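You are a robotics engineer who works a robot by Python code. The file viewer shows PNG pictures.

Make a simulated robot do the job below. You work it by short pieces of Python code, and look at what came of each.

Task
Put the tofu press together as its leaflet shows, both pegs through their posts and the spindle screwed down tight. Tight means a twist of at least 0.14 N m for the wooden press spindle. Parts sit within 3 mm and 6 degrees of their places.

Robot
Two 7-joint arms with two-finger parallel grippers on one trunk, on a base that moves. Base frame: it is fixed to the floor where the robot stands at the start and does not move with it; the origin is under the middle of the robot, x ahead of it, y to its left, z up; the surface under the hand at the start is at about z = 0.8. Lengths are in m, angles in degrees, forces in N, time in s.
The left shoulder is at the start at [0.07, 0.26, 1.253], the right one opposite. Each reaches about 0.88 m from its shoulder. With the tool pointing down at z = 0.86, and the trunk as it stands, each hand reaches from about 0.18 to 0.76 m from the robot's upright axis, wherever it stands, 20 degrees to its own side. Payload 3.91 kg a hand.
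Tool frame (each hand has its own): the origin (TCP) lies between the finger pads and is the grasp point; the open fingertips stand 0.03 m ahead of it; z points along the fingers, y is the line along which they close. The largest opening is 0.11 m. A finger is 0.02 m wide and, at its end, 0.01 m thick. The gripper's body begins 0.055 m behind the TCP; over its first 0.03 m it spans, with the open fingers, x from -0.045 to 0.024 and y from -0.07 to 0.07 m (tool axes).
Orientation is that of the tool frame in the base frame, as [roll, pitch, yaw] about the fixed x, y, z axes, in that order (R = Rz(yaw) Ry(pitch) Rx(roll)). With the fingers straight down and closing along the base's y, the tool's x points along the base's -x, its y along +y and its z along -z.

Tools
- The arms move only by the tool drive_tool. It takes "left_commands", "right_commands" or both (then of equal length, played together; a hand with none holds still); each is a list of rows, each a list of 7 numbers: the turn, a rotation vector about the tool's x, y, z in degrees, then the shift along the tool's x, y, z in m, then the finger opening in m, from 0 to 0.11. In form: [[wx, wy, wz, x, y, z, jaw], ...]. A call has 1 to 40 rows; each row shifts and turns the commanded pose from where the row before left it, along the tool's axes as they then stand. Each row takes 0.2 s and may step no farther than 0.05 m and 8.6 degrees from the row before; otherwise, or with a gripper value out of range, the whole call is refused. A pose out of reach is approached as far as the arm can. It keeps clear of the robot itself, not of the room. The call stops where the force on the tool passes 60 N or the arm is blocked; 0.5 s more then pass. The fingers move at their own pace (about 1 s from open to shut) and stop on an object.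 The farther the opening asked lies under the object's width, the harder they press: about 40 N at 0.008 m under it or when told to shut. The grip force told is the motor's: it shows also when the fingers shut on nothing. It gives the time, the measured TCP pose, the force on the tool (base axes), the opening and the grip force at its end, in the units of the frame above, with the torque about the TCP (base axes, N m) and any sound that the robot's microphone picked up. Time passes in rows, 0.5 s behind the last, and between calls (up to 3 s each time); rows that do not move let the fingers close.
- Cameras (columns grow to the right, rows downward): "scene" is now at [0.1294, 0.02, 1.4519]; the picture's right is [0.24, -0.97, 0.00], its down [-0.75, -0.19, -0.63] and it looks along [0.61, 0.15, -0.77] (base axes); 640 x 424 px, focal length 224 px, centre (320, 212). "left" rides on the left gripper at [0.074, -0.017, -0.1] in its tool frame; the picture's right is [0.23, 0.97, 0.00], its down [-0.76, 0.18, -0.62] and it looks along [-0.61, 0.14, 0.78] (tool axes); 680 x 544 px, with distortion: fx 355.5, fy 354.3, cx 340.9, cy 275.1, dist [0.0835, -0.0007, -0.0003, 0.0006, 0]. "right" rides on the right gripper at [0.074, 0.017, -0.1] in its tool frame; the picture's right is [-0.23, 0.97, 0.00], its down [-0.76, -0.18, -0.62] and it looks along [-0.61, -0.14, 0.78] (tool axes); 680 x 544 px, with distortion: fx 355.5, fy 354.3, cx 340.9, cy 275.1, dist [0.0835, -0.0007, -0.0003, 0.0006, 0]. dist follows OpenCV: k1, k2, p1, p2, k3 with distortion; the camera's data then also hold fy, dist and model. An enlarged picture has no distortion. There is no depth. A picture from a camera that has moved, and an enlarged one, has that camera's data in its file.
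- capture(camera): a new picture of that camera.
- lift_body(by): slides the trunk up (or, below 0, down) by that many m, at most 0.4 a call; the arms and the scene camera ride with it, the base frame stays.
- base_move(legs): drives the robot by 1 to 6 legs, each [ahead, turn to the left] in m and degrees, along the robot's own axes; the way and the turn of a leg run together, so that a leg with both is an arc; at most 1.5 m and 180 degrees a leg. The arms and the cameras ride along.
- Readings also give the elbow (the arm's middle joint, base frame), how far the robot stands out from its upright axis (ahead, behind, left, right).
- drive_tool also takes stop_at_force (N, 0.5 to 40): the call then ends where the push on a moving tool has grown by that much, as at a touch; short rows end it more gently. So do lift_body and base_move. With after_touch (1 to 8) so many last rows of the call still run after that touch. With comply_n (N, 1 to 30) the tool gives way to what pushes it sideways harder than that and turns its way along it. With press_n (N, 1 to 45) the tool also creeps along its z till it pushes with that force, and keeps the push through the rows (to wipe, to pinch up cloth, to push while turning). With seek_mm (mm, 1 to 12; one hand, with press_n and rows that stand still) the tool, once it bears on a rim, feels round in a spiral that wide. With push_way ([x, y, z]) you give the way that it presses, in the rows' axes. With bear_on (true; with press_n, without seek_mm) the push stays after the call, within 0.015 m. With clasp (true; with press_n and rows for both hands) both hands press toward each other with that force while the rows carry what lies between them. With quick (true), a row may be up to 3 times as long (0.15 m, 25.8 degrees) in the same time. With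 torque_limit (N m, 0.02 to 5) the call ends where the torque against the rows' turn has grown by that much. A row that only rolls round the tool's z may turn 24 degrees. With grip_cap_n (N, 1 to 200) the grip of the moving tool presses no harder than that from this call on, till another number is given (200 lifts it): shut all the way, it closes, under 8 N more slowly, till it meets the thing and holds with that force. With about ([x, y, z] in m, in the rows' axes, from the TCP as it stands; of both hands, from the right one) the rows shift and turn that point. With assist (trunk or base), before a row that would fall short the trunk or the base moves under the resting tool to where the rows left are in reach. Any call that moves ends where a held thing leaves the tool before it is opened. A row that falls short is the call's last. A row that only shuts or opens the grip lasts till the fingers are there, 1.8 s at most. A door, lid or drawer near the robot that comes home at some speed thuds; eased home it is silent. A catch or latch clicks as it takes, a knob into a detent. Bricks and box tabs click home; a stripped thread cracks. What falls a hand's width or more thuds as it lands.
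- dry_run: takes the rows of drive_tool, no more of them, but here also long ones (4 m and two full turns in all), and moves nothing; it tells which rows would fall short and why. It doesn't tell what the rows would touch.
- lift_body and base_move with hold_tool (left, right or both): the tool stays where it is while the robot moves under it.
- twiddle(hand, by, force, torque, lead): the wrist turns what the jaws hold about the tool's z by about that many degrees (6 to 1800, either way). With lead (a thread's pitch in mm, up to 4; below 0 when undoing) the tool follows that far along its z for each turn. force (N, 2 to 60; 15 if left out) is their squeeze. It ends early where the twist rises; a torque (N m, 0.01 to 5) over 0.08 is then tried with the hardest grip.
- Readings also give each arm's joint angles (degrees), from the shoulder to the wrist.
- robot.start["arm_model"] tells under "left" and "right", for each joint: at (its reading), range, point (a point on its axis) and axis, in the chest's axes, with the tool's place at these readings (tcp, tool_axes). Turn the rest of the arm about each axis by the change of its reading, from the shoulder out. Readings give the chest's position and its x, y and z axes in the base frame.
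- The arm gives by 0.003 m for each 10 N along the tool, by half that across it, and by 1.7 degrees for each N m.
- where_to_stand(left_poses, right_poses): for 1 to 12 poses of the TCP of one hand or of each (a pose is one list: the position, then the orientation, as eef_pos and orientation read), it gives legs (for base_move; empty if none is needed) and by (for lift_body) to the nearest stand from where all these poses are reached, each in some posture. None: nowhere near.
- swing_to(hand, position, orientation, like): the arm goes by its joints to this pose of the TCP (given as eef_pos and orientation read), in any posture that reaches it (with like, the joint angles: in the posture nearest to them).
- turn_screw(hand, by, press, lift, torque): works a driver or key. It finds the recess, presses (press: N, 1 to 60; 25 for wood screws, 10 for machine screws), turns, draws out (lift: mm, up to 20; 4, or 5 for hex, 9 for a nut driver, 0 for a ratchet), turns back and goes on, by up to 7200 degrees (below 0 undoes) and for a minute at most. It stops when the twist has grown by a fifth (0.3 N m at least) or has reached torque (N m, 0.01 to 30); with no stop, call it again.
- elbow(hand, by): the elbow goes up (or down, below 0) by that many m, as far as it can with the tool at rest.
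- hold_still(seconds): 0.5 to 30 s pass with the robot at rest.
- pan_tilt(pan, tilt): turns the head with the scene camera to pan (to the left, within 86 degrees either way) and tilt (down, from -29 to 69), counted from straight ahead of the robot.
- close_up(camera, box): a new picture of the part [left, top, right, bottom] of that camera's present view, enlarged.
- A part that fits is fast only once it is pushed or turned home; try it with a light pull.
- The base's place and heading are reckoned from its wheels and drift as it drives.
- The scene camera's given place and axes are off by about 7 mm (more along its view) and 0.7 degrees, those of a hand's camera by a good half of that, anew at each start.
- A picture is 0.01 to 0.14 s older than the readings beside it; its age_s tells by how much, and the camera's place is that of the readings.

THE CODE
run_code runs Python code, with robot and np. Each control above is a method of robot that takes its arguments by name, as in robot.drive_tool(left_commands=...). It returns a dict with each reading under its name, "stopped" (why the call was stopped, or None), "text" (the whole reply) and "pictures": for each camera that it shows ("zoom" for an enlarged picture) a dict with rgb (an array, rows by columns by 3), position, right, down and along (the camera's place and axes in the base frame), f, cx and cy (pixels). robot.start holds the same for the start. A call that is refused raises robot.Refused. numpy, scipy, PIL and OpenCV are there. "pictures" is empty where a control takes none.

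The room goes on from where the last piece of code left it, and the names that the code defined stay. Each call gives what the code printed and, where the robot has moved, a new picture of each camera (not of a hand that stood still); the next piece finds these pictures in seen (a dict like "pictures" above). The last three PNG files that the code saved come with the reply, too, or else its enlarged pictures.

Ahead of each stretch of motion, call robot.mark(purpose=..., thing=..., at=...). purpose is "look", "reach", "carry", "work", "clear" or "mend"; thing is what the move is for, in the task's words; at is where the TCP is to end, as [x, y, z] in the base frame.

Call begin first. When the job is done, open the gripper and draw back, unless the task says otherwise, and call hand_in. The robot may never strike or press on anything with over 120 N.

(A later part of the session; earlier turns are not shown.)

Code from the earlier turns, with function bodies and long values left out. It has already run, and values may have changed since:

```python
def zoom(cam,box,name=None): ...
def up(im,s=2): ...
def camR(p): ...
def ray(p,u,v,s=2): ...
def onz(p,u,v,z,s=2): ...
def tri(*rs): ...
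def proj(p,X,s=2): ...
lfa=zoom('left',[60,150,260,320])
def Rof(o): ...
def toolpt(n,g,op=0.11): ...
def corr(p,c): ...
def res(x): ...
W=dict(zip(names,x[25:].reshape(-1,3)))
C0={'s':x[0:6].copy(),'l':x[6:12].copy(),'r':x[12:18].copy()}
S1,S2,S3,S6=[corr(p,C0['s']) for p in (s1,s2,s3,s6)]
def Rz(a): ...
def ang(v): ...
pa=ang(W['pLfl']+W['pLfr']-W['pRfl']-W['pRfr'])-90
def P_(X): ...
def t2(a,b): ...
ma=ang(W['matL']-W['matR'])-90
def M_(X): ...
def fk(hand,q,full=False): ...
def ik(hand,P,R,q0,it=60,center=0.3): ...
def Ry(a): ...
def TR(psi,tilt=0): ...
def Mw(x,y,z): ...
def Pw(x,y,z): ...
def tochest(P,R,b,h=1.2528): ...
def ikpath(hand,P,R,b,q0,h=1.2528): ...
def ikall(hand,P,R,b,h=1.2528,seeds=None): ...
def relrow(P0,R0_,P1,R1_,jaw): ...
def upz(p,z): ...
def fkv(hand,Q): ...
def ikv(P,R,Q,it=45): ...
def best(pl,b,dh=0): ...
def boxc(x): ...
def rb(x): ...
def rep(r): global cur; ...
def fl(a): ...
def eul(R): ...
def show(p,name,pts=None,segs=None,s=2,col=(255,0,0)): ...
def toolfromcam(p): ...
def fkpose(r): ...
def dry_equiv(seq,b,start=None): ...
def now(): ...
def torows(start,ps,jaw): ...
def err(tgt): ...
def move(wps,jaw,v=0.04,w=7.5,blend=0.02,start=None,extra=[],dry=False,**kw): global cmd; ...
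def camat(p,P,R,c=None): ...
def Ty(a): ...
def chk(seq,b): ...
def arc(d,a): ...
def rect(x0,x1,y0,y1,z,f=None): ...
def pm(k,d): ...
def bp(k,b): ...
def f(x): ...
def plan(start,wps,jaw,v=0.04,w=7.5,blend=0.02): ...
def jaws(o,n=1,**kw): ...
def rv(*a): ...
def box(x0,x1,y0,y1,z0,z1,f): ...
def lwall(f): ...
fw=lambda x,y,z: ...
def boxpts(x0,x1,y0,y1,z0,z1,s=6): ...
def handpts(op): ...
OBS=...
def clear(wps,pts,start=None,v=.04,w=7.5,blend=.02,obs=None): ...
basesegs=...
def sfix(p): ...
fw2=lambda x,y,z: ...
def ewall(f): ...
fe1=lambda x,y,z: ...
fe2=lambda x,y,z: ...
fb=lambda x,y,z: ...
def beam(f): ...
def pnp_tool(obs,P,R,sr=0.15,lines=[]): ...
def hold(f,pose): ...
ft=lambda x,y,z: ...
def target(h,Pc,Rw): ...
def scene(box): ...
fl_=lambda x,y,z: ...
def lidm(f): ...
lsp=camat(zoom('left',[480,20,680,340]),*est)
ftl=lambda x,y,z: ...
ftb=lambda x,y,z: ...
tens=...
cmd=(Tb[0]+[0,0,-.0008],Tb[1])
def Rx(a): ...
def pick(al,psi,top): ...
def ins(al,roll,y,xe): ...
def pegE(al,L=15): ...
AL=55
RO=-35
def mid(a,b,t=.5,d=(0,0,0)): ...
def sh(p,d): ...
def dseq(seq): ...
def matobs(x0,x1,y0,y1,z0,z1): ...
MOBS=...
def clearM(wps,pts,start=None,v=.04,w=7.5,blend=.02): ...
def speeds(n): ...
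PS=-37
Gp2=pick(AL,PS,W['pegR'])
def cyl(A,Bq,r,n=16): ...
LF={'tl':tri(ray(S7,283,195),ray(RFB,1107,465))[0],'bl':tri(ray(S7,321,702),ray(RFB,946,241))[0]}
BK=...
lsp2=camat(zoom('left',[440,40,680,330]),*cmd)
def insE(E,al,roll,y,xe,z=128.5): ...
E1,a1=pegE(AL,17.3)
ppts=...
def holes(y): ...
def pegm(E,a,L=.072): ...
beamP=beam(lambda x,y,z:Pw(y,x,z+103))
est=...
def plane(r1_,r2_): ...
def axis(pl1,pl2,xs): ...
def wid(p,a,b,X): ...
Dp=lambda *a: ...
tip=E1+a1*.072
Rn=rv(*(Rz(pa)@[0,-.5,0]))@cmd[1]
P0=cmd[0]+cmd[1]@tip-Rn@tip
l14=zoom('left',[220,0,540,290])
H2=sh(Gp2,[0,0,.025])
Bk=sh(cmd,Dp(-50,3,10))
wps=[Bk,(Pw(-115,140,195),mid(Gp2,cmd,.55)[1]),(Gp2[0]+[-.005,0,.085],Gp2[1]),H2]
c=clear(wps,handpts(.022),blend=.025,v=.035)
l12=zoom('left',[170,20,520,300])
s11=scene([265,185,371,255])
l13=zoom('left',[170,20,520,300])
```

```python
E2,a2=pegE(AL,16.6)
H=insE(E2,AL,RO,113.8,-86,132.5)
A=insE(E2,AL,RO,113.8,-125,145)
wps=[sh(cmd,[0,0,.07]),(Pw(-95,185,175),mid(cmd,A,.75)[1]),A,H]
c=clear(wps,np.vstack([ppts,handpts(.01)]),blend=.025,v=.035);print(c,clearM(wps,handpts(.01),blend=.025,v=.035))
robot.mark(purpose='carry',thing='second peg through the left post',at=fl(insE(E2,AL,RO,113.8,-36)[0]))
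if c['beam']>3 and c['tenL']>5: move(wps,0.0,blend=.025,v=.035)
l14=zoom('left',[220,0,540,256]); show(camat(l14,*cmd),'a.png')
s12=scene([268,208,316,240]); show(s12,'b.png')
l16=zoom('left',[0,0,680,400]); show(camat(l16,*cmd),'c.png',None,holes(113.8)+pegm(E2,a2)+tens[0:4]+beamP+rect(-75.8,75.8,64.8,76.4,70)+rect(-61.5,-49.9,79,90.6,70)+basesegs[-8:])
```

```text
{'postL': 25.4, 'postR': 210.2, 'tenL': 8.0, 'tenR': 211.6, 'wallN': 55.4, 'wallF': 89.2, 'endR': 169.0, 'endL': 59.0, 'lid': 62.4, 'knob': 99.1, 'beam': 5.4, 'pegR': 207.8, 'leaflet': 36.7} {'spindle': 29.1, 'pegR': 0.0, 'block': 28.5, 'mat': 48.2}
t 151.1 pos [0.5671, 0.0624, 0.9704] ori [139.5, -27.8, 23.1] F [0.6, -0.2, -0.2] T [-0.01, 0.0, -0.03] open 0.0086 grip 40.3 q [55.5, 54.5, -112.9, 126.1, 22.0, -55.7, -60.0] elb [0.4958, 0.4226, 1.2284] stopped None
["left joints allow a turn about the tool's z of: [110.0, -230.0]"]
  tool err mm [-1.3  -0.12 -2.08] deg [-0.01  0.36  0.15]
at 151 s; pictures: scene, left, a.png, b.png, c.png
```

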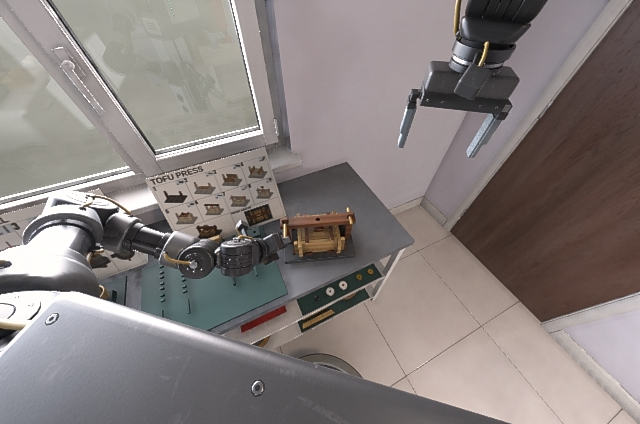

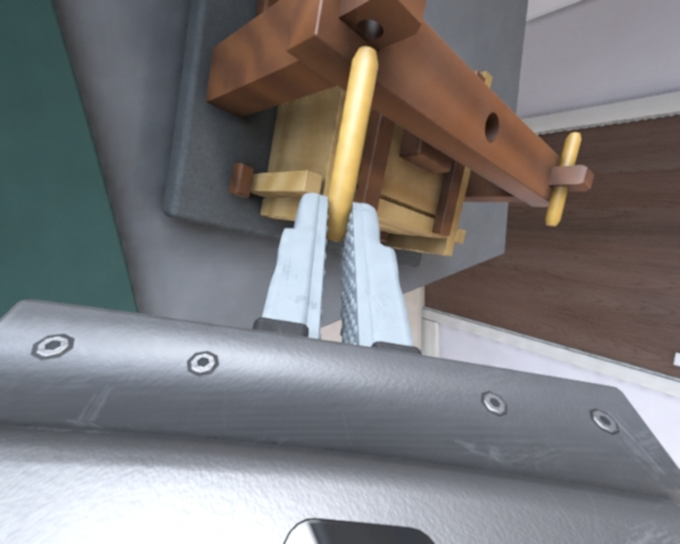

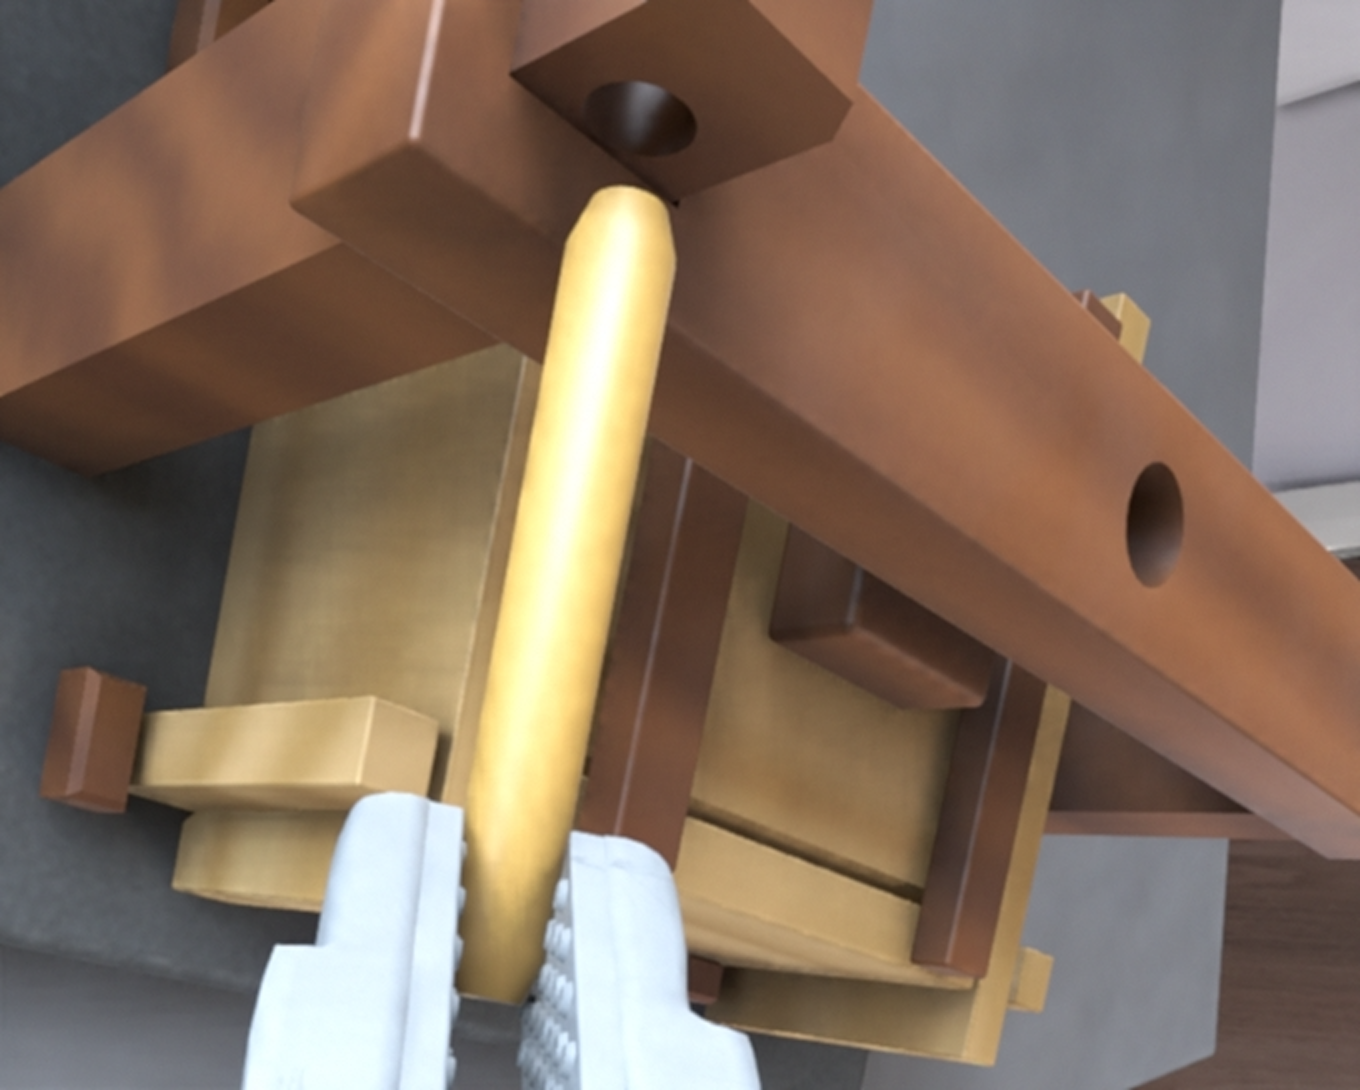

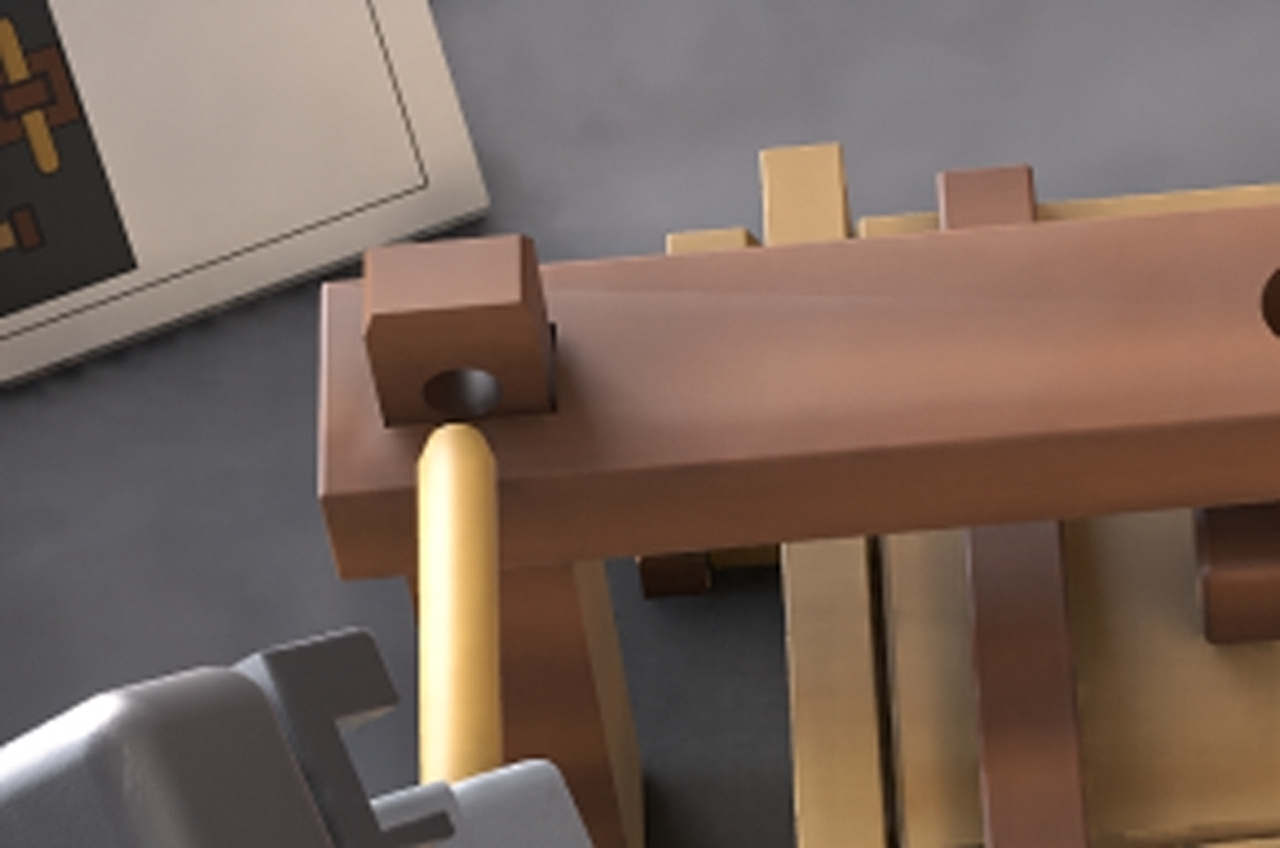

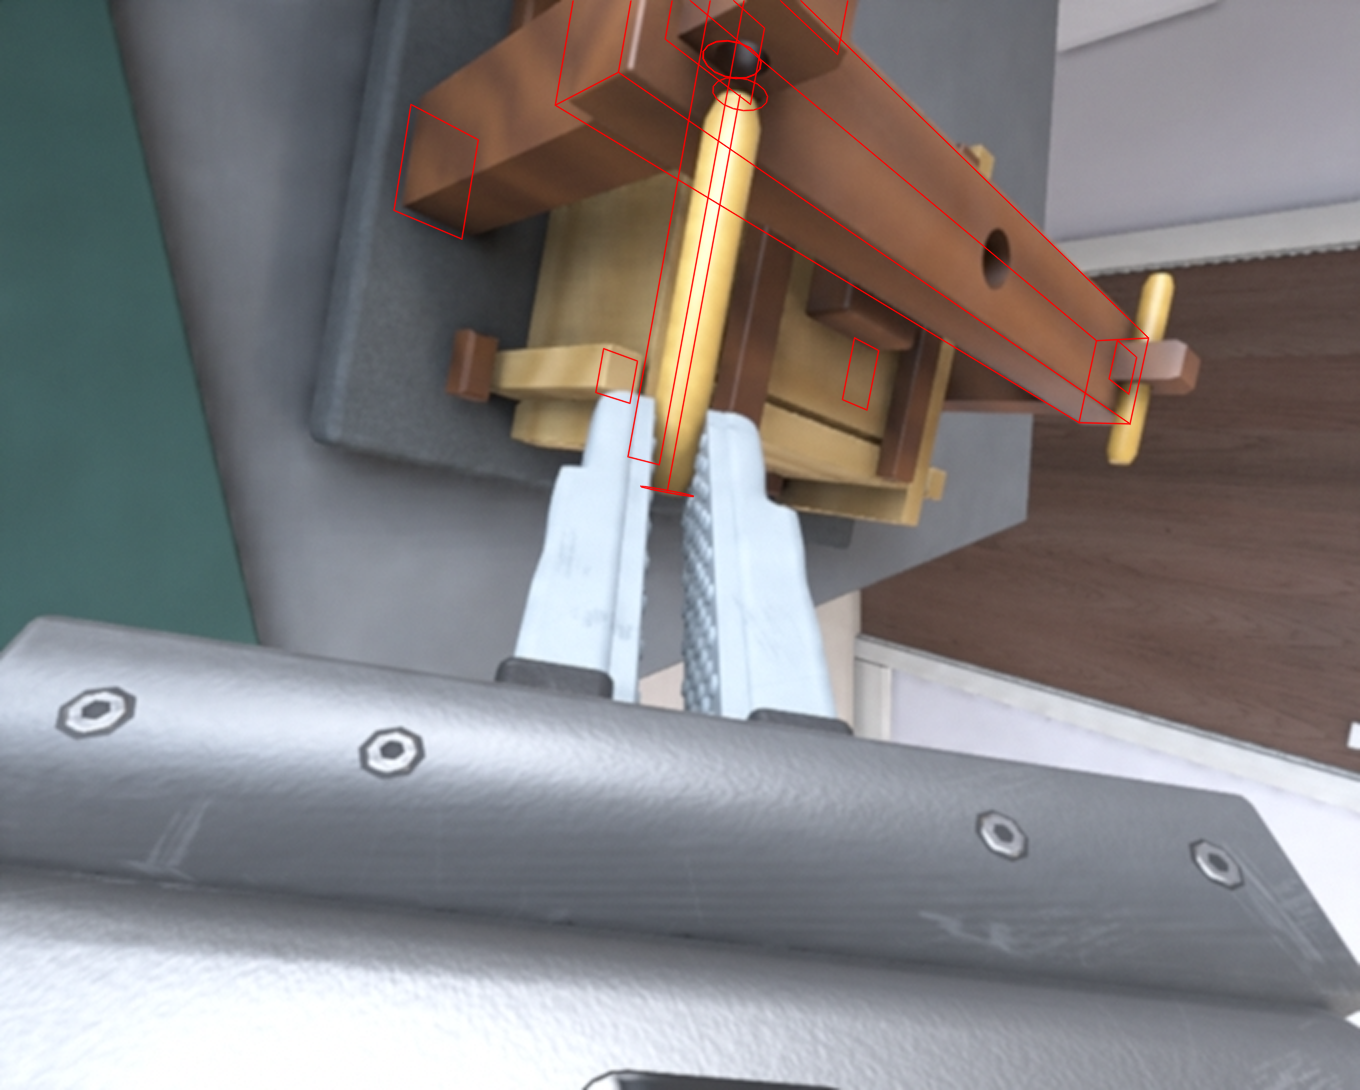

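```python
est=pnp_tool([(l16,Pw(-15.5,124.8,0),(403,205)),(l14,Pw(-15.5,103,0),(95,476)),(l14,Pw(-49.9,90.6,70),(372,697)),(l14,Pw(-61.5,90.6,70),(360,783)),(l14,Pw(-61.5,-90.6,70),(1042,1012)),(l14,Pw(0,-.3,122.7),(1155,524)),(l14,Pw(-6.7,113.8,128.2),(640,118))],*cmd,sr=.25)
Lb=camat(l14,*est)
X,e=tri(ray(Lb,640,118),ray(s12,462,393));print('hole',P_(X),e)
X,e=tri(ray(Lb,621,252),ray(s12,457,464));print('shoulder',P_(X),e)
X,e=tri(ray(Lb,629.5,208),ray(s12,456,439));print('tip',P_(X),e)
p1=plane(ray(Lb,621,252),ray(Lb,519.5,812));p2=plane(ray(s12,457,464),ray(s12,461.5,775))
ax=axis(p1,p2,[-86,-50,-14]);print([P_(a) for a in ax]);print([((a-est[0])@est[1]*1000).round(1) for a in ax])
print('nominal',P_(est[0]+est[1]@E2),P_(est[0]+est[1]@(E2+a2*.072)))
```

```text
pnp d mm [-2.16  2.11  0.67] deg [0.06 0.22 0.39] rms 1.72
hole [ -6.7 113.8 128.3] [0.0, 0.0]
shoulder [-19.4 114.3 129.9] [0.1, 0.1]
tip [-15.5 114.4 130. ] [0.2, 0.2]
[array([-86. , 113.8, 130.2]), array([-50. , 114.1, 130. ]), array([-14. , 114.4, 129.8])]
[array([-2.3,  0.2, 22.3]), array([27.1,  0.1, 43. ]), array([56.6,  0. , 63.7])]
nominal [-88.1 116.  133.1] [-16.1 116.5 132.9]
at 151 s; pictures: none, as the robot has not moved
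```

```python
tip=np.array([.0554,0,.0628])
Rn=rv(*(Rz(pa)@[0,-.3,-.4]))@cmd[1];P0=cmd[0]+cmd[1]@tip-Rn@tip
robot.mark(purpose='work',thing='second peg through the left post',at=fl(P0+Dp(51,-.6,-1.7)))
r=move([(P0+Dp(4,-.6,-1.7),Rn),(P0+Dp(51,-.6,-1.7),Rn)],0.0,v=0.0035,blend=0,stop_at_force=6)
s11=scene([258,200,318,240]); show(s11,'c.png',None,cyl(Pw(-36.1,113.8,128.2),Pw(36.1,113.8,128.2),.0035)+tens[0:4])
l14=zoom('left',[220,0,540,290]); show(l14,'a.png')
```

```text
t 155.0 pos [0.6181, 0.0624, 0.9689] ori [139.3, -28.2, 22.5] F [-0.2, -0.6, 0.9] T [-0.03, -0.01, 0.04] open 0.0086 grip 40.8 q [61.2, 54.7, -111.1, 118.6, 8.3, -48.0, -48.1] elb [0.5057, 0.421, 1.2515] stopped None
["left joints allow a turn about the tool's z of: [130.0, -230.0]"]
  tool err mm [-1.55 -0.38 -0.24] deg [-0.3   0.15 -0.23]
at 155 s; pictures: scene, left, c.png, a.png
```

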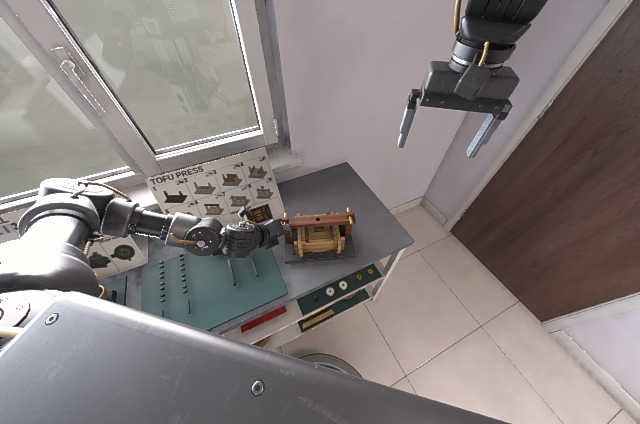

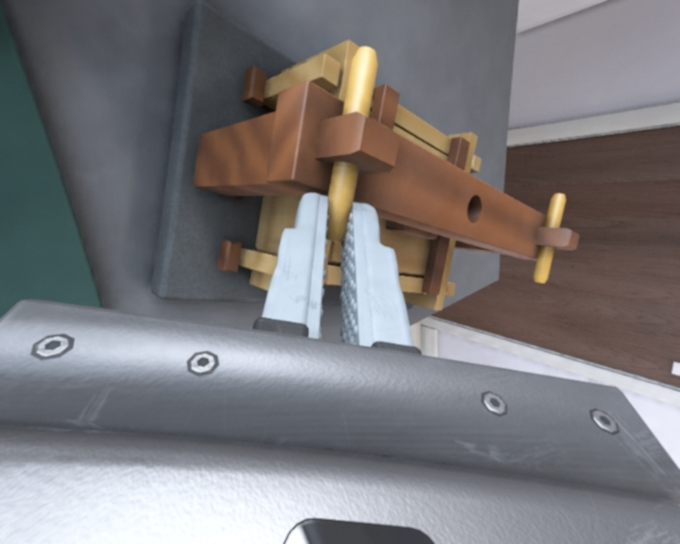

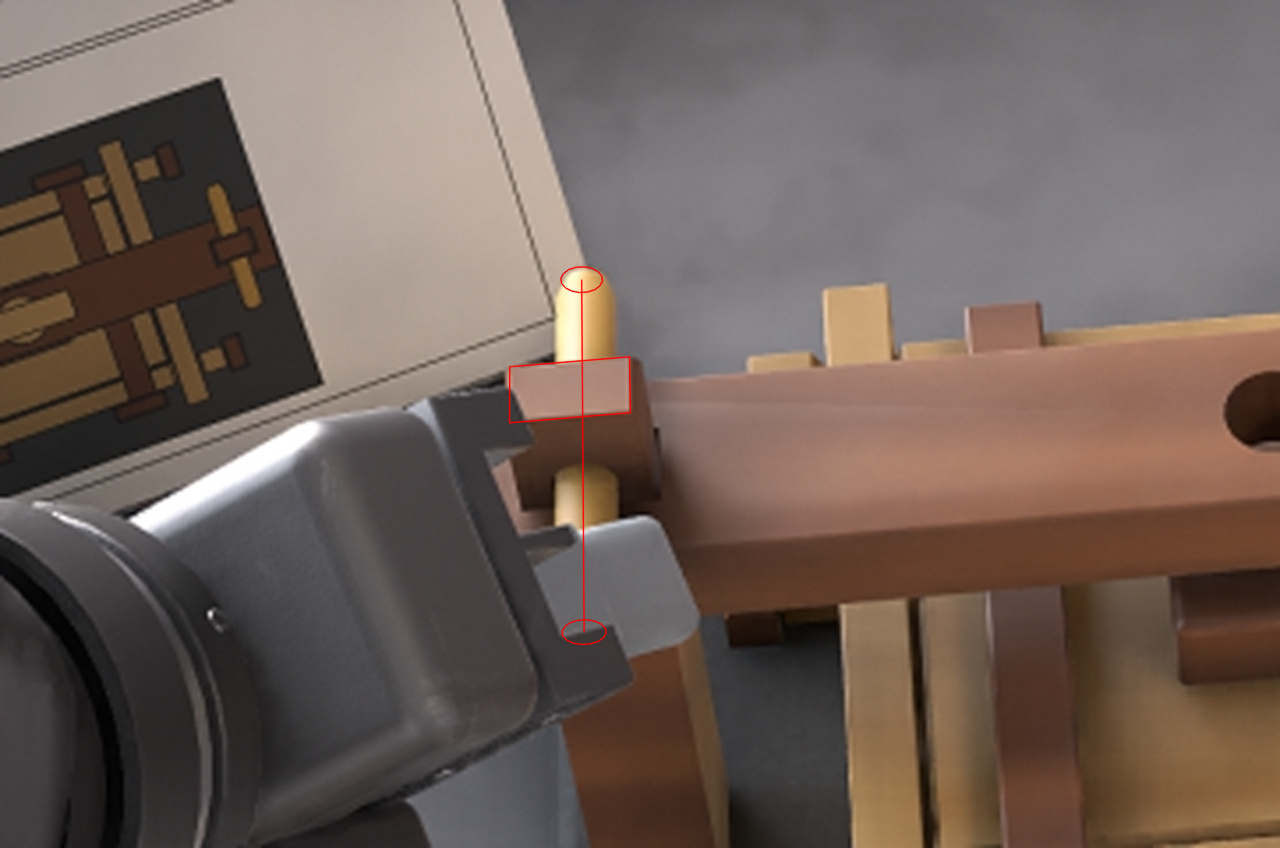

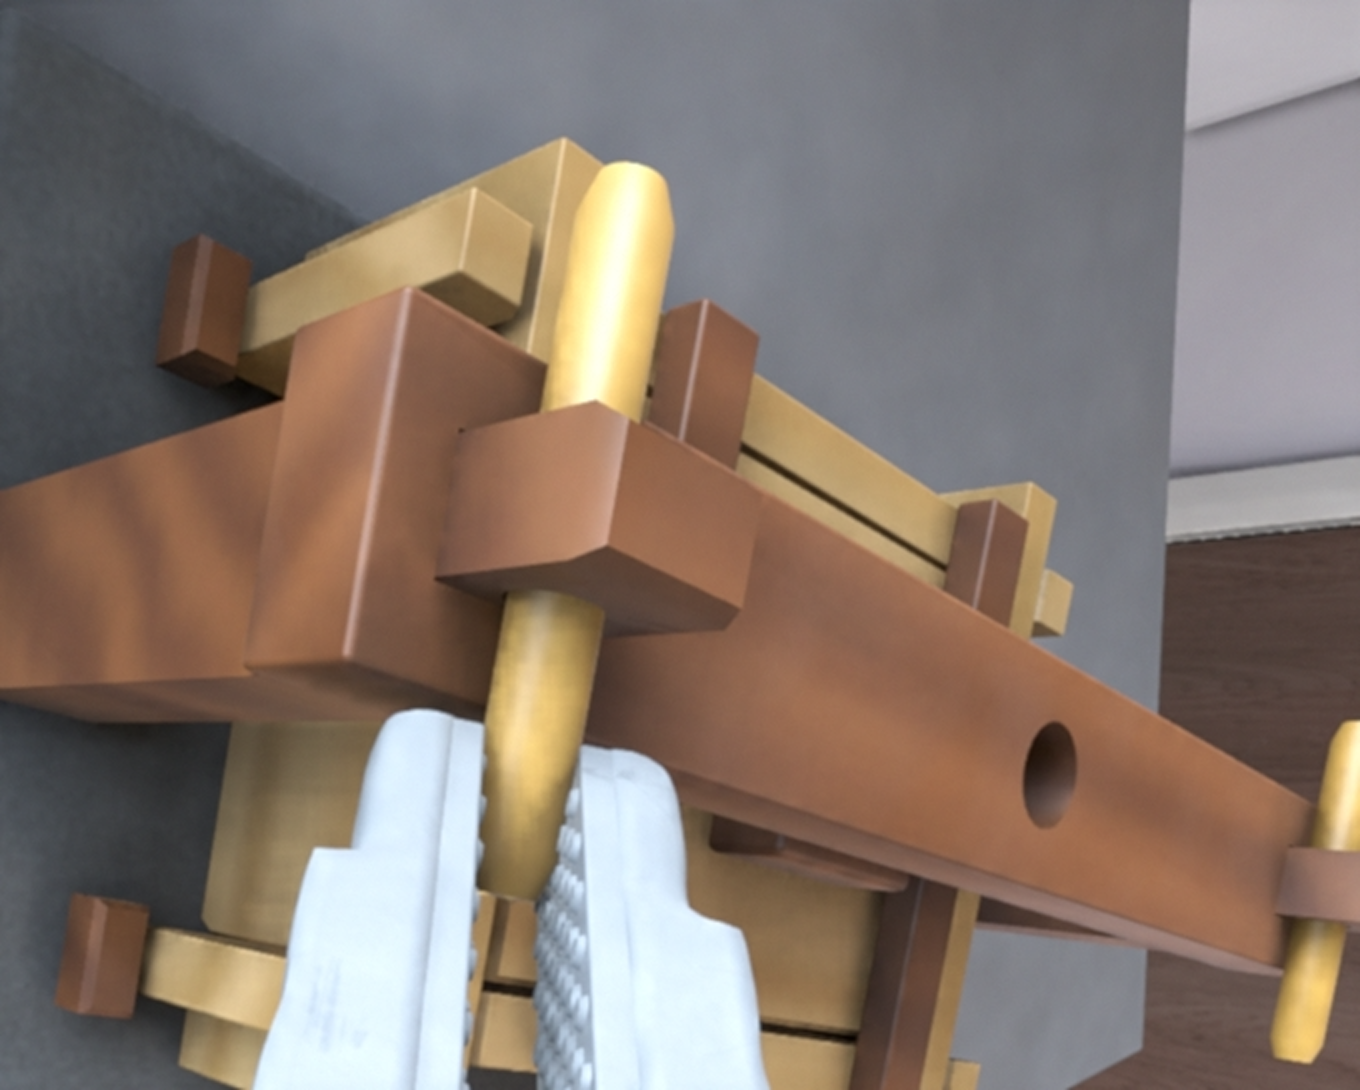

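```python
LFA=corr(lfa,C0['l'])
print('block NL',M_(tri(ray(S2,294,220),ray(LFA,1177,398))[0]),'NR',M_(tri(ray(S2,458,207),ray(LFA,930,429),ray(lsp,999,431))[0]),'FL',M_(onz(LFA,1249,608,.8085+.04)))
fs=lambda x,y,z: Mw(115.6+y,-40.6+x,z)
def spin(f,zc=41): return box(-26,26,-7.7,7.7,zc+12,zc+32,f)+cyl(f(0,0,zc),f(0,0,zc+12),.0125)
show(LFA,'a.png',None,spin(fs));show(lsp2,'b.png',None,spin(fs))
s13=scene([190,215,240,250]);show(s13,'c.png',None,spin(fs))
```

```text
block NL [ 91.3 -15.6  39.8] NR [ 92.2 -65.7  38.6] FL [140.1 -15.7  40. ]
at 155 s; pictures: a.png, b.png, c.png
```

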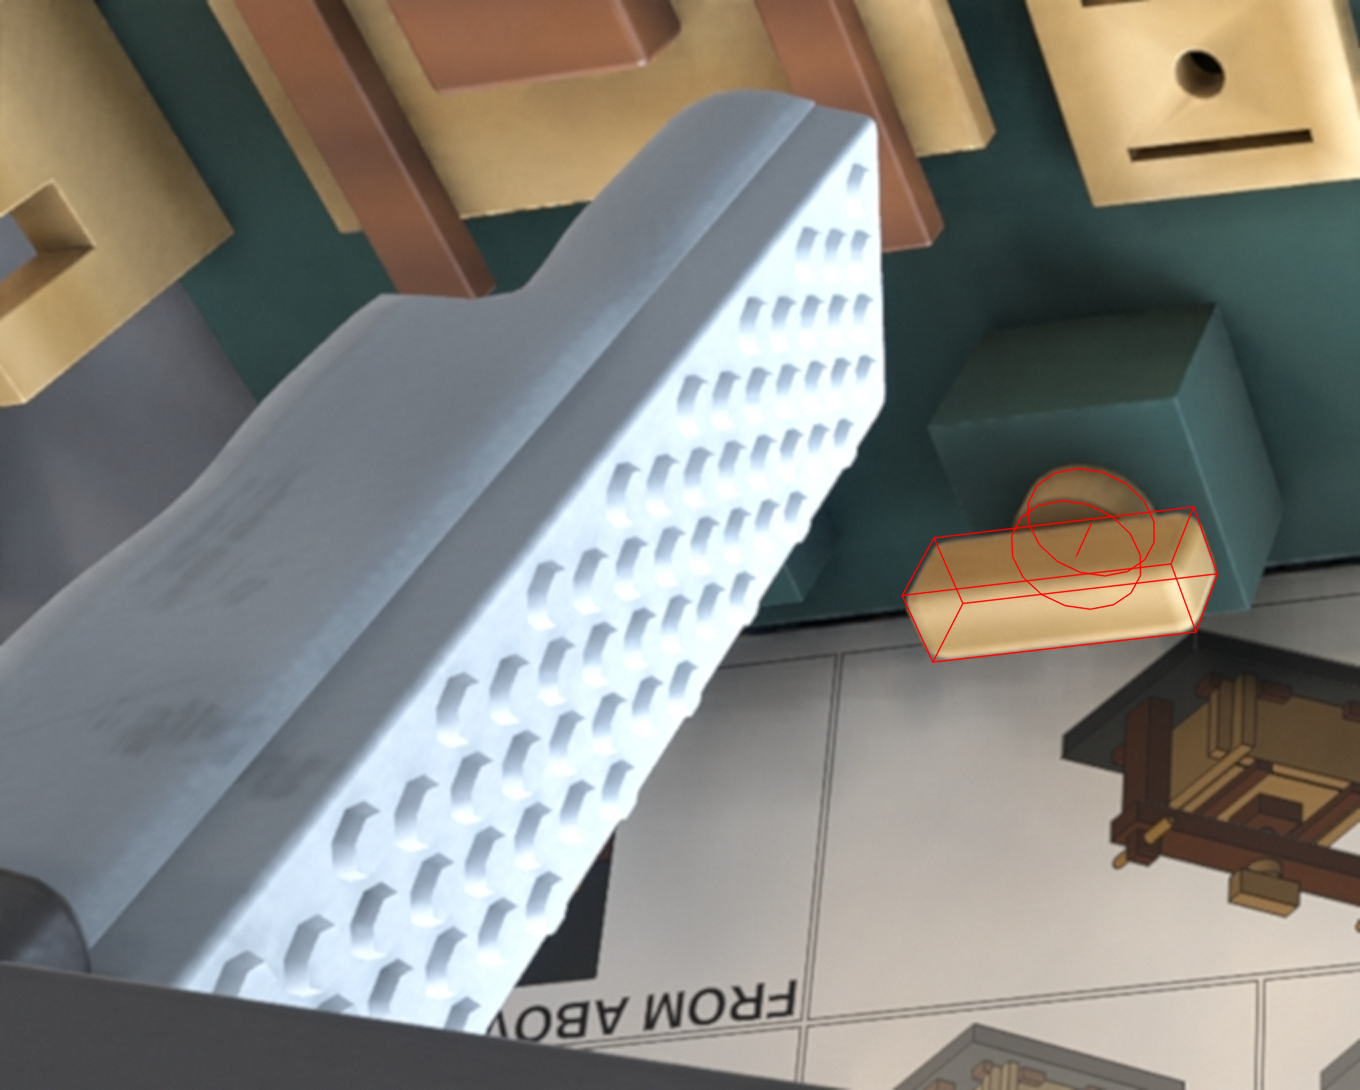

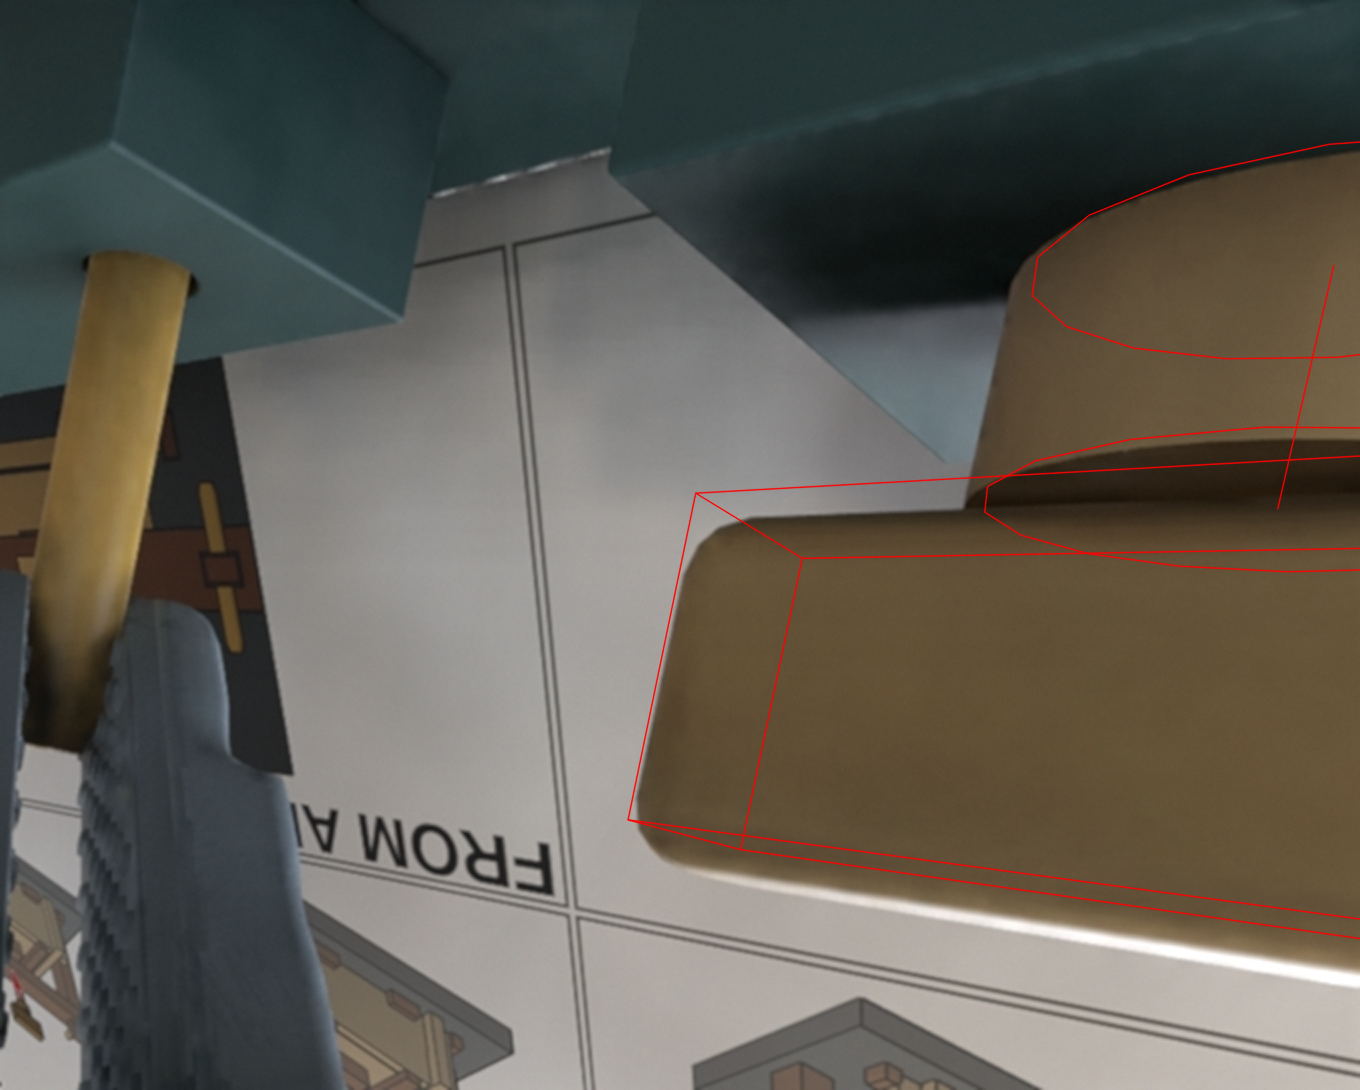

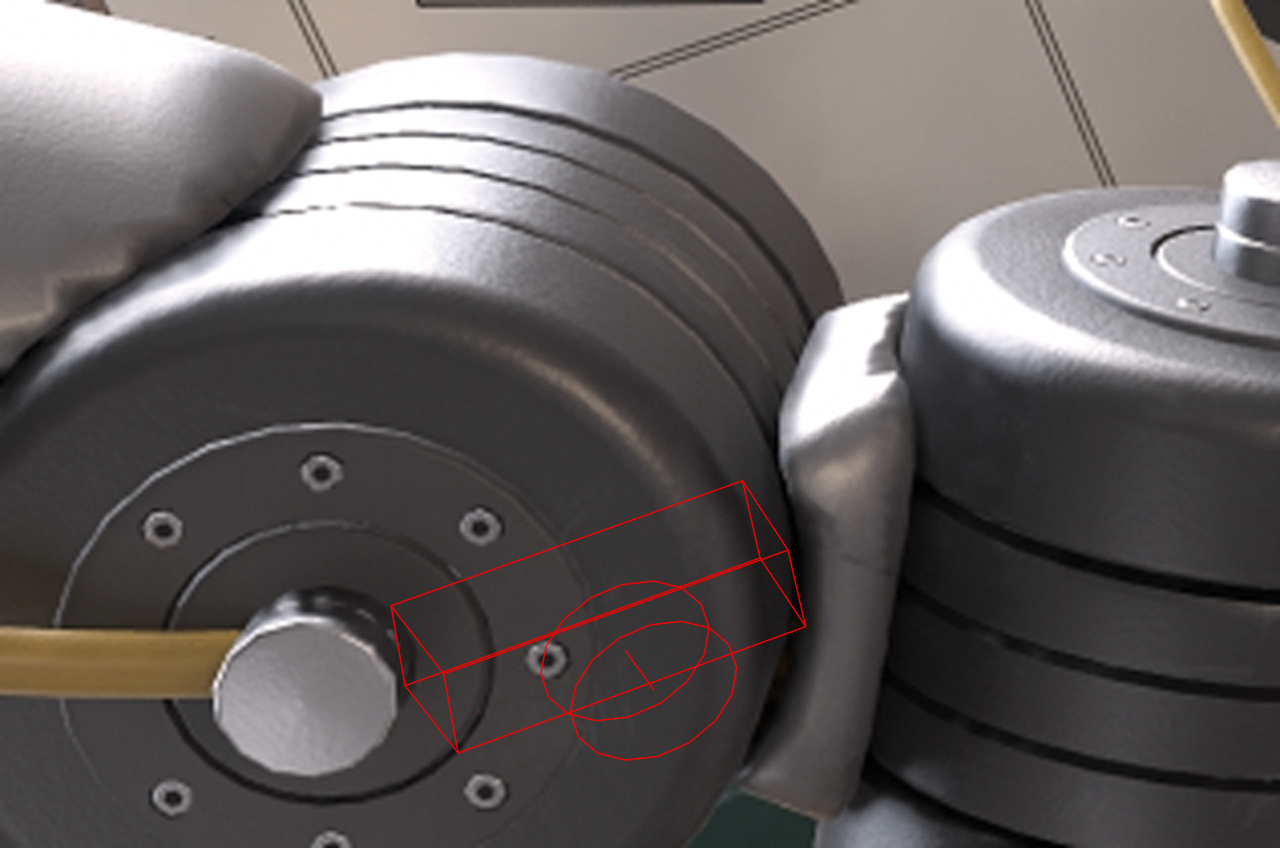

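```python
OBS.update(pegL=(-36.5,36.5,108.6,119,123,133.5));MOBS.pop('pegR')
Gs=(fs(0,0,86.5),TR(ma-90))
Bk=sh(cmd,Dp(-42,3,8))
wps=[Bk,(Pw(-75,230,180),mid(cmd,Gs,.55)[1]),(Gs[0]+[-.003,0,.085],Gs[1]),sh(Gs,[0,0,.032])]
c=clear(wps,handpts(.022),blend=.025,v=.035);print(c,clearM(wps,handpts(.032),blend=.025,v=.035))
robot.mark(purpose='clear',thing='second peg',at=fl(Bk[0]))
jaws(0.022)
robot.mark(purpose='reach',thing='spindle',at=fl(Gs[0]))
if c['leaflet']>15: move(wps,lambda i,n:0.022 if i<5 else 0.034,blend=.025,v=.035,start=(cmd[0]+[-.0008,.0005,0],cmd[1]))
l12=zoom('left',[170,20,520,300]); show(camat(l12,*cmd),'a.png',None,spin(fs)+rect(-25,25,-24.5,24.5,40,fs))
s11=scene([265,185,371,255]); show(s11,'c.png',None,cyl(Pw(-36.1,-113.8,128.2),Pw(36.1,-113.8,128.2),.0035)+cyl(Pw(-36.1,113.8,128.2),Pw(36.1,113.8,128.2),.0035)+cyl(Pw(0,0,122.8),Pw(0,0,122.81),.008))
```

```text
{'postL': 15.2, 'postR': 194.9, 'tenL': 14.6, 'tenR': 194.0, 'wallN': 50.2, 'wallF': 93.2, 'endR': 164.9, 'endL': 57.4, 'lid': 56.5, 'knob': 82.5, 'beam': 3.3, 'pegR': 197.1, 'pegL': 1.9, 'leaflet': 64.5} {'spindle': 10.1, 'block': 89.2, 'mat': 88.5}
t 155.8 pos [0.6199, 0.0613, 0.9696] ori [139.3, -28.2, 22.5] F [-0.3, -0.2, 0.8] T [0.02, -0.05, 0.02] open 0.0226 grip 0.1 q [61.3, 54.6, -111.0, 118.7, 8.1, -48.2, -47.8] elb [0.5089, 0.4224, 1.2482] stopped None
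["left joints allow a turn about the tool's z of: [130.0, -230.0]"]
t 160.4 pos [0.6606, 0.3304, 0.926] ori [-180.0, -0.2, 110.5] F [-0.1, -1.0, -0.3] T [0.01, 0.02, -0.01] open 0.0343 grip 0.1 q [82.8, 61.0, -119.8, 87.4, -53.8, -2.0, 66.2] elb [0.517, 0.4465, 1.334] stopped None
["left joints allow a turn about the tool's z of: [240.0, -110.0]"]
  tool err mm [ 0.68 -0.69  1.44] deg [0.02 0.05 0.  ]
at 160 s; pictures: scene, left, a.png, c.png
```

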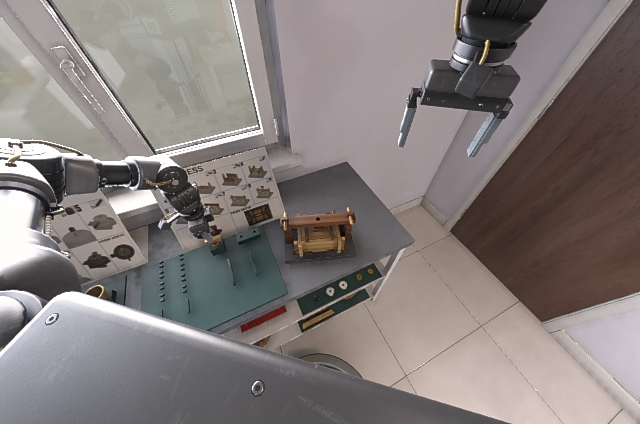

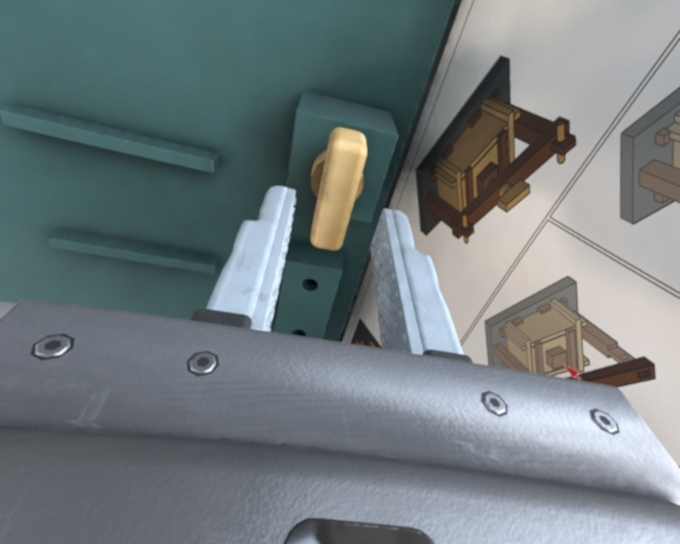

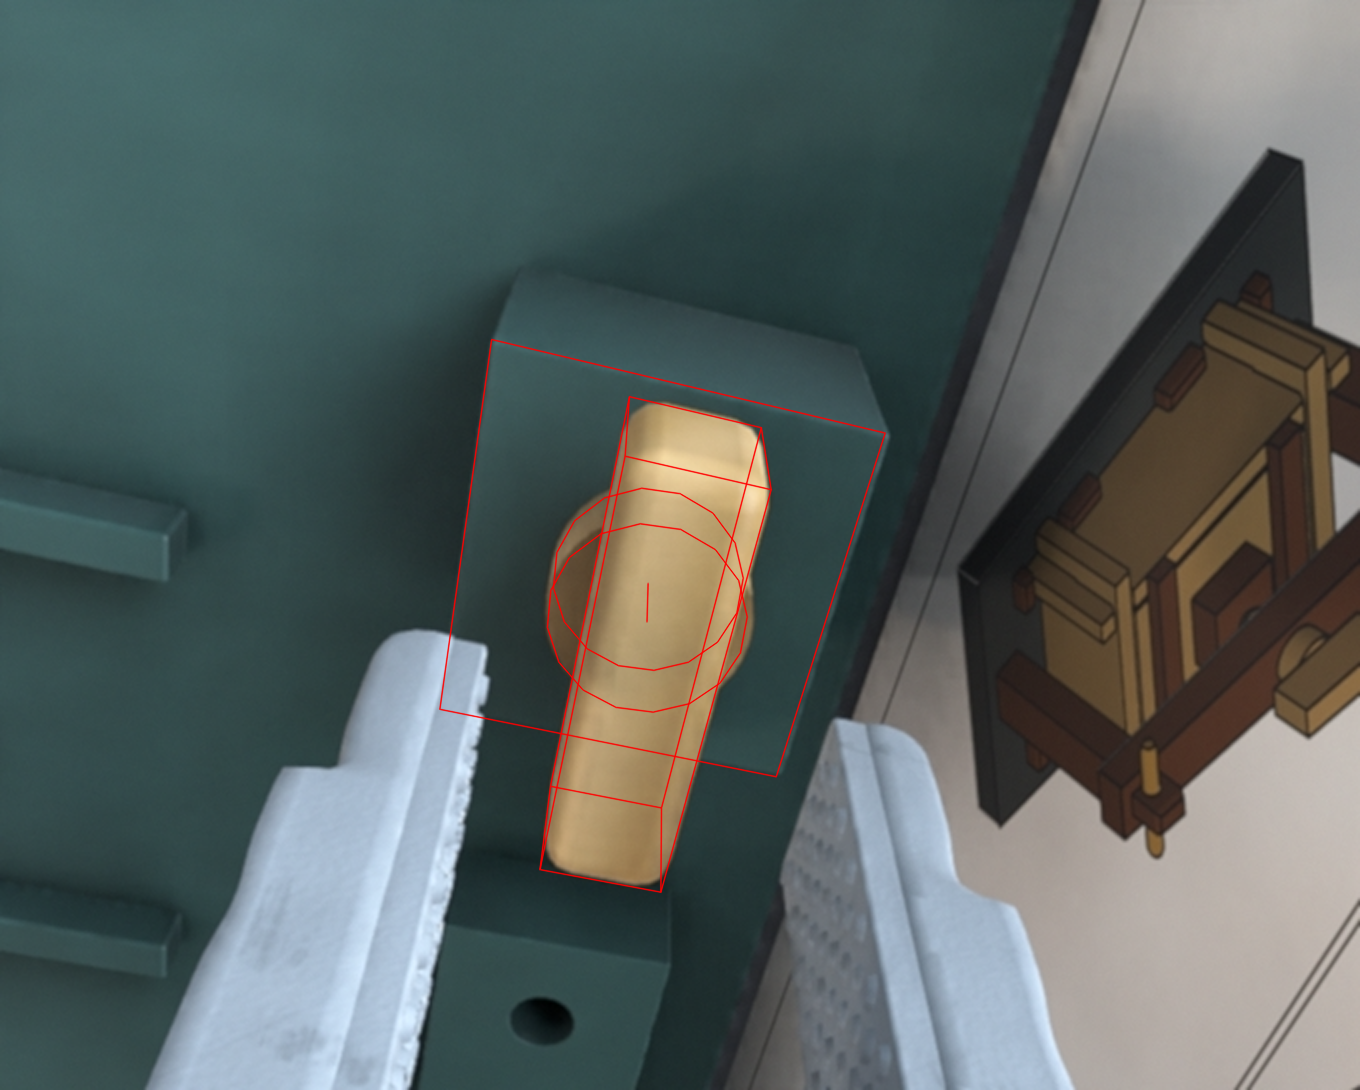

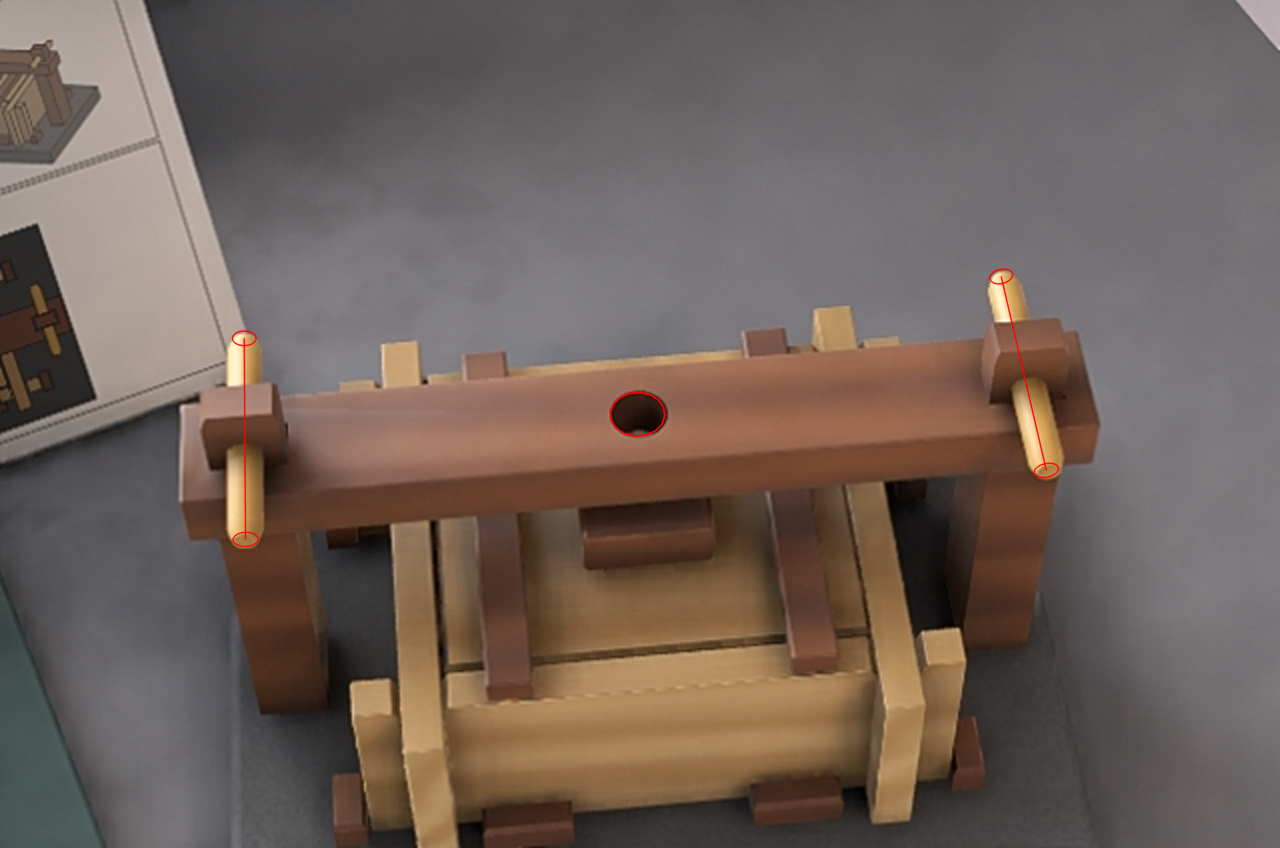

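```python
r=move([Gs],0.034,v=0.012)
jaws(0.0,2)
l13=zoom('left',[190,70,510,340]); show(camat(l13,*cmd),'a.png',None,spin(fs)+rect(-25,25,-24.5,24.5,40,fs))
Ts=(Pw(0,-.2,122.8+46.5),TR(pa-15))
wps=[sh(cmd,[0,0,.075]),(Pw(-5,190,245),TR(-42)),sh(Ts,[0,.003,.082]),sh(Ts,[0,0,.046])]
spts=boxpts(-8,8,-8,8,30,86.5,4)
print(clear(wps,np.vstack([spts,handpts(.016)]),blend=.025,v=.035));move(wps,0.0,blend=.025,v=.035,dry=True,extra=[[0,0,0,0,0,.04,0]]+[[0,0,24,0,0,0,0]]*13)
```

```text
t 162.1 pos [0.6593, 0.3287, 0.8921] ori [179.9, -0.2, 110.5] F [0.3, -1.1, -0.4] T [0.03, 0.01, -0.04] open 0.0343 grip 0.1 q [78.5, 58.3, -121.4, 83.1, -48.5, -1.5, 65.5] elb [0.5249, 0.437, 1.3178] stopped None
["left joints allow a turn about the tool's z of: [240.0, -110.0]"]
  tool err mm [ 0.28 -1.56 -1.37] deg [ 0.05  0.03 -0.02]
t 163.1 pos [0.6595, 0.3288, 0.8919] ori [-180.0, -0.2, 110.5] F [0.1, -0.6, 0.2] T [0.02, -0.03, -0.03] open 0.0146 grip 39.4 q [78.4, 58.3, -121.4, 83.0, -48.5, -1.4, 65.5] elb [0.5205, 0.432, 1.3152] stopped None
["left joints allow a turn about the tool's z of: [240.0, -110.0]"]
{'postL': 57.4, 'postR': 96.5, 'tenL': 14.4, 'tenR': 91.7, 'wallN': 71.1, 'wallF': 71.1, 'endR': 80.2, 'endL': 80.5, 'lid': 49.3, 'knob': 39.8, 'beam': 5.8, 'pegR': 98.6, 'pegL': 27.1, 'leaflet': 33.1}
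33 rows; DRY: every row is in reach
at 163 s; pictures: scene, left, a.png
```

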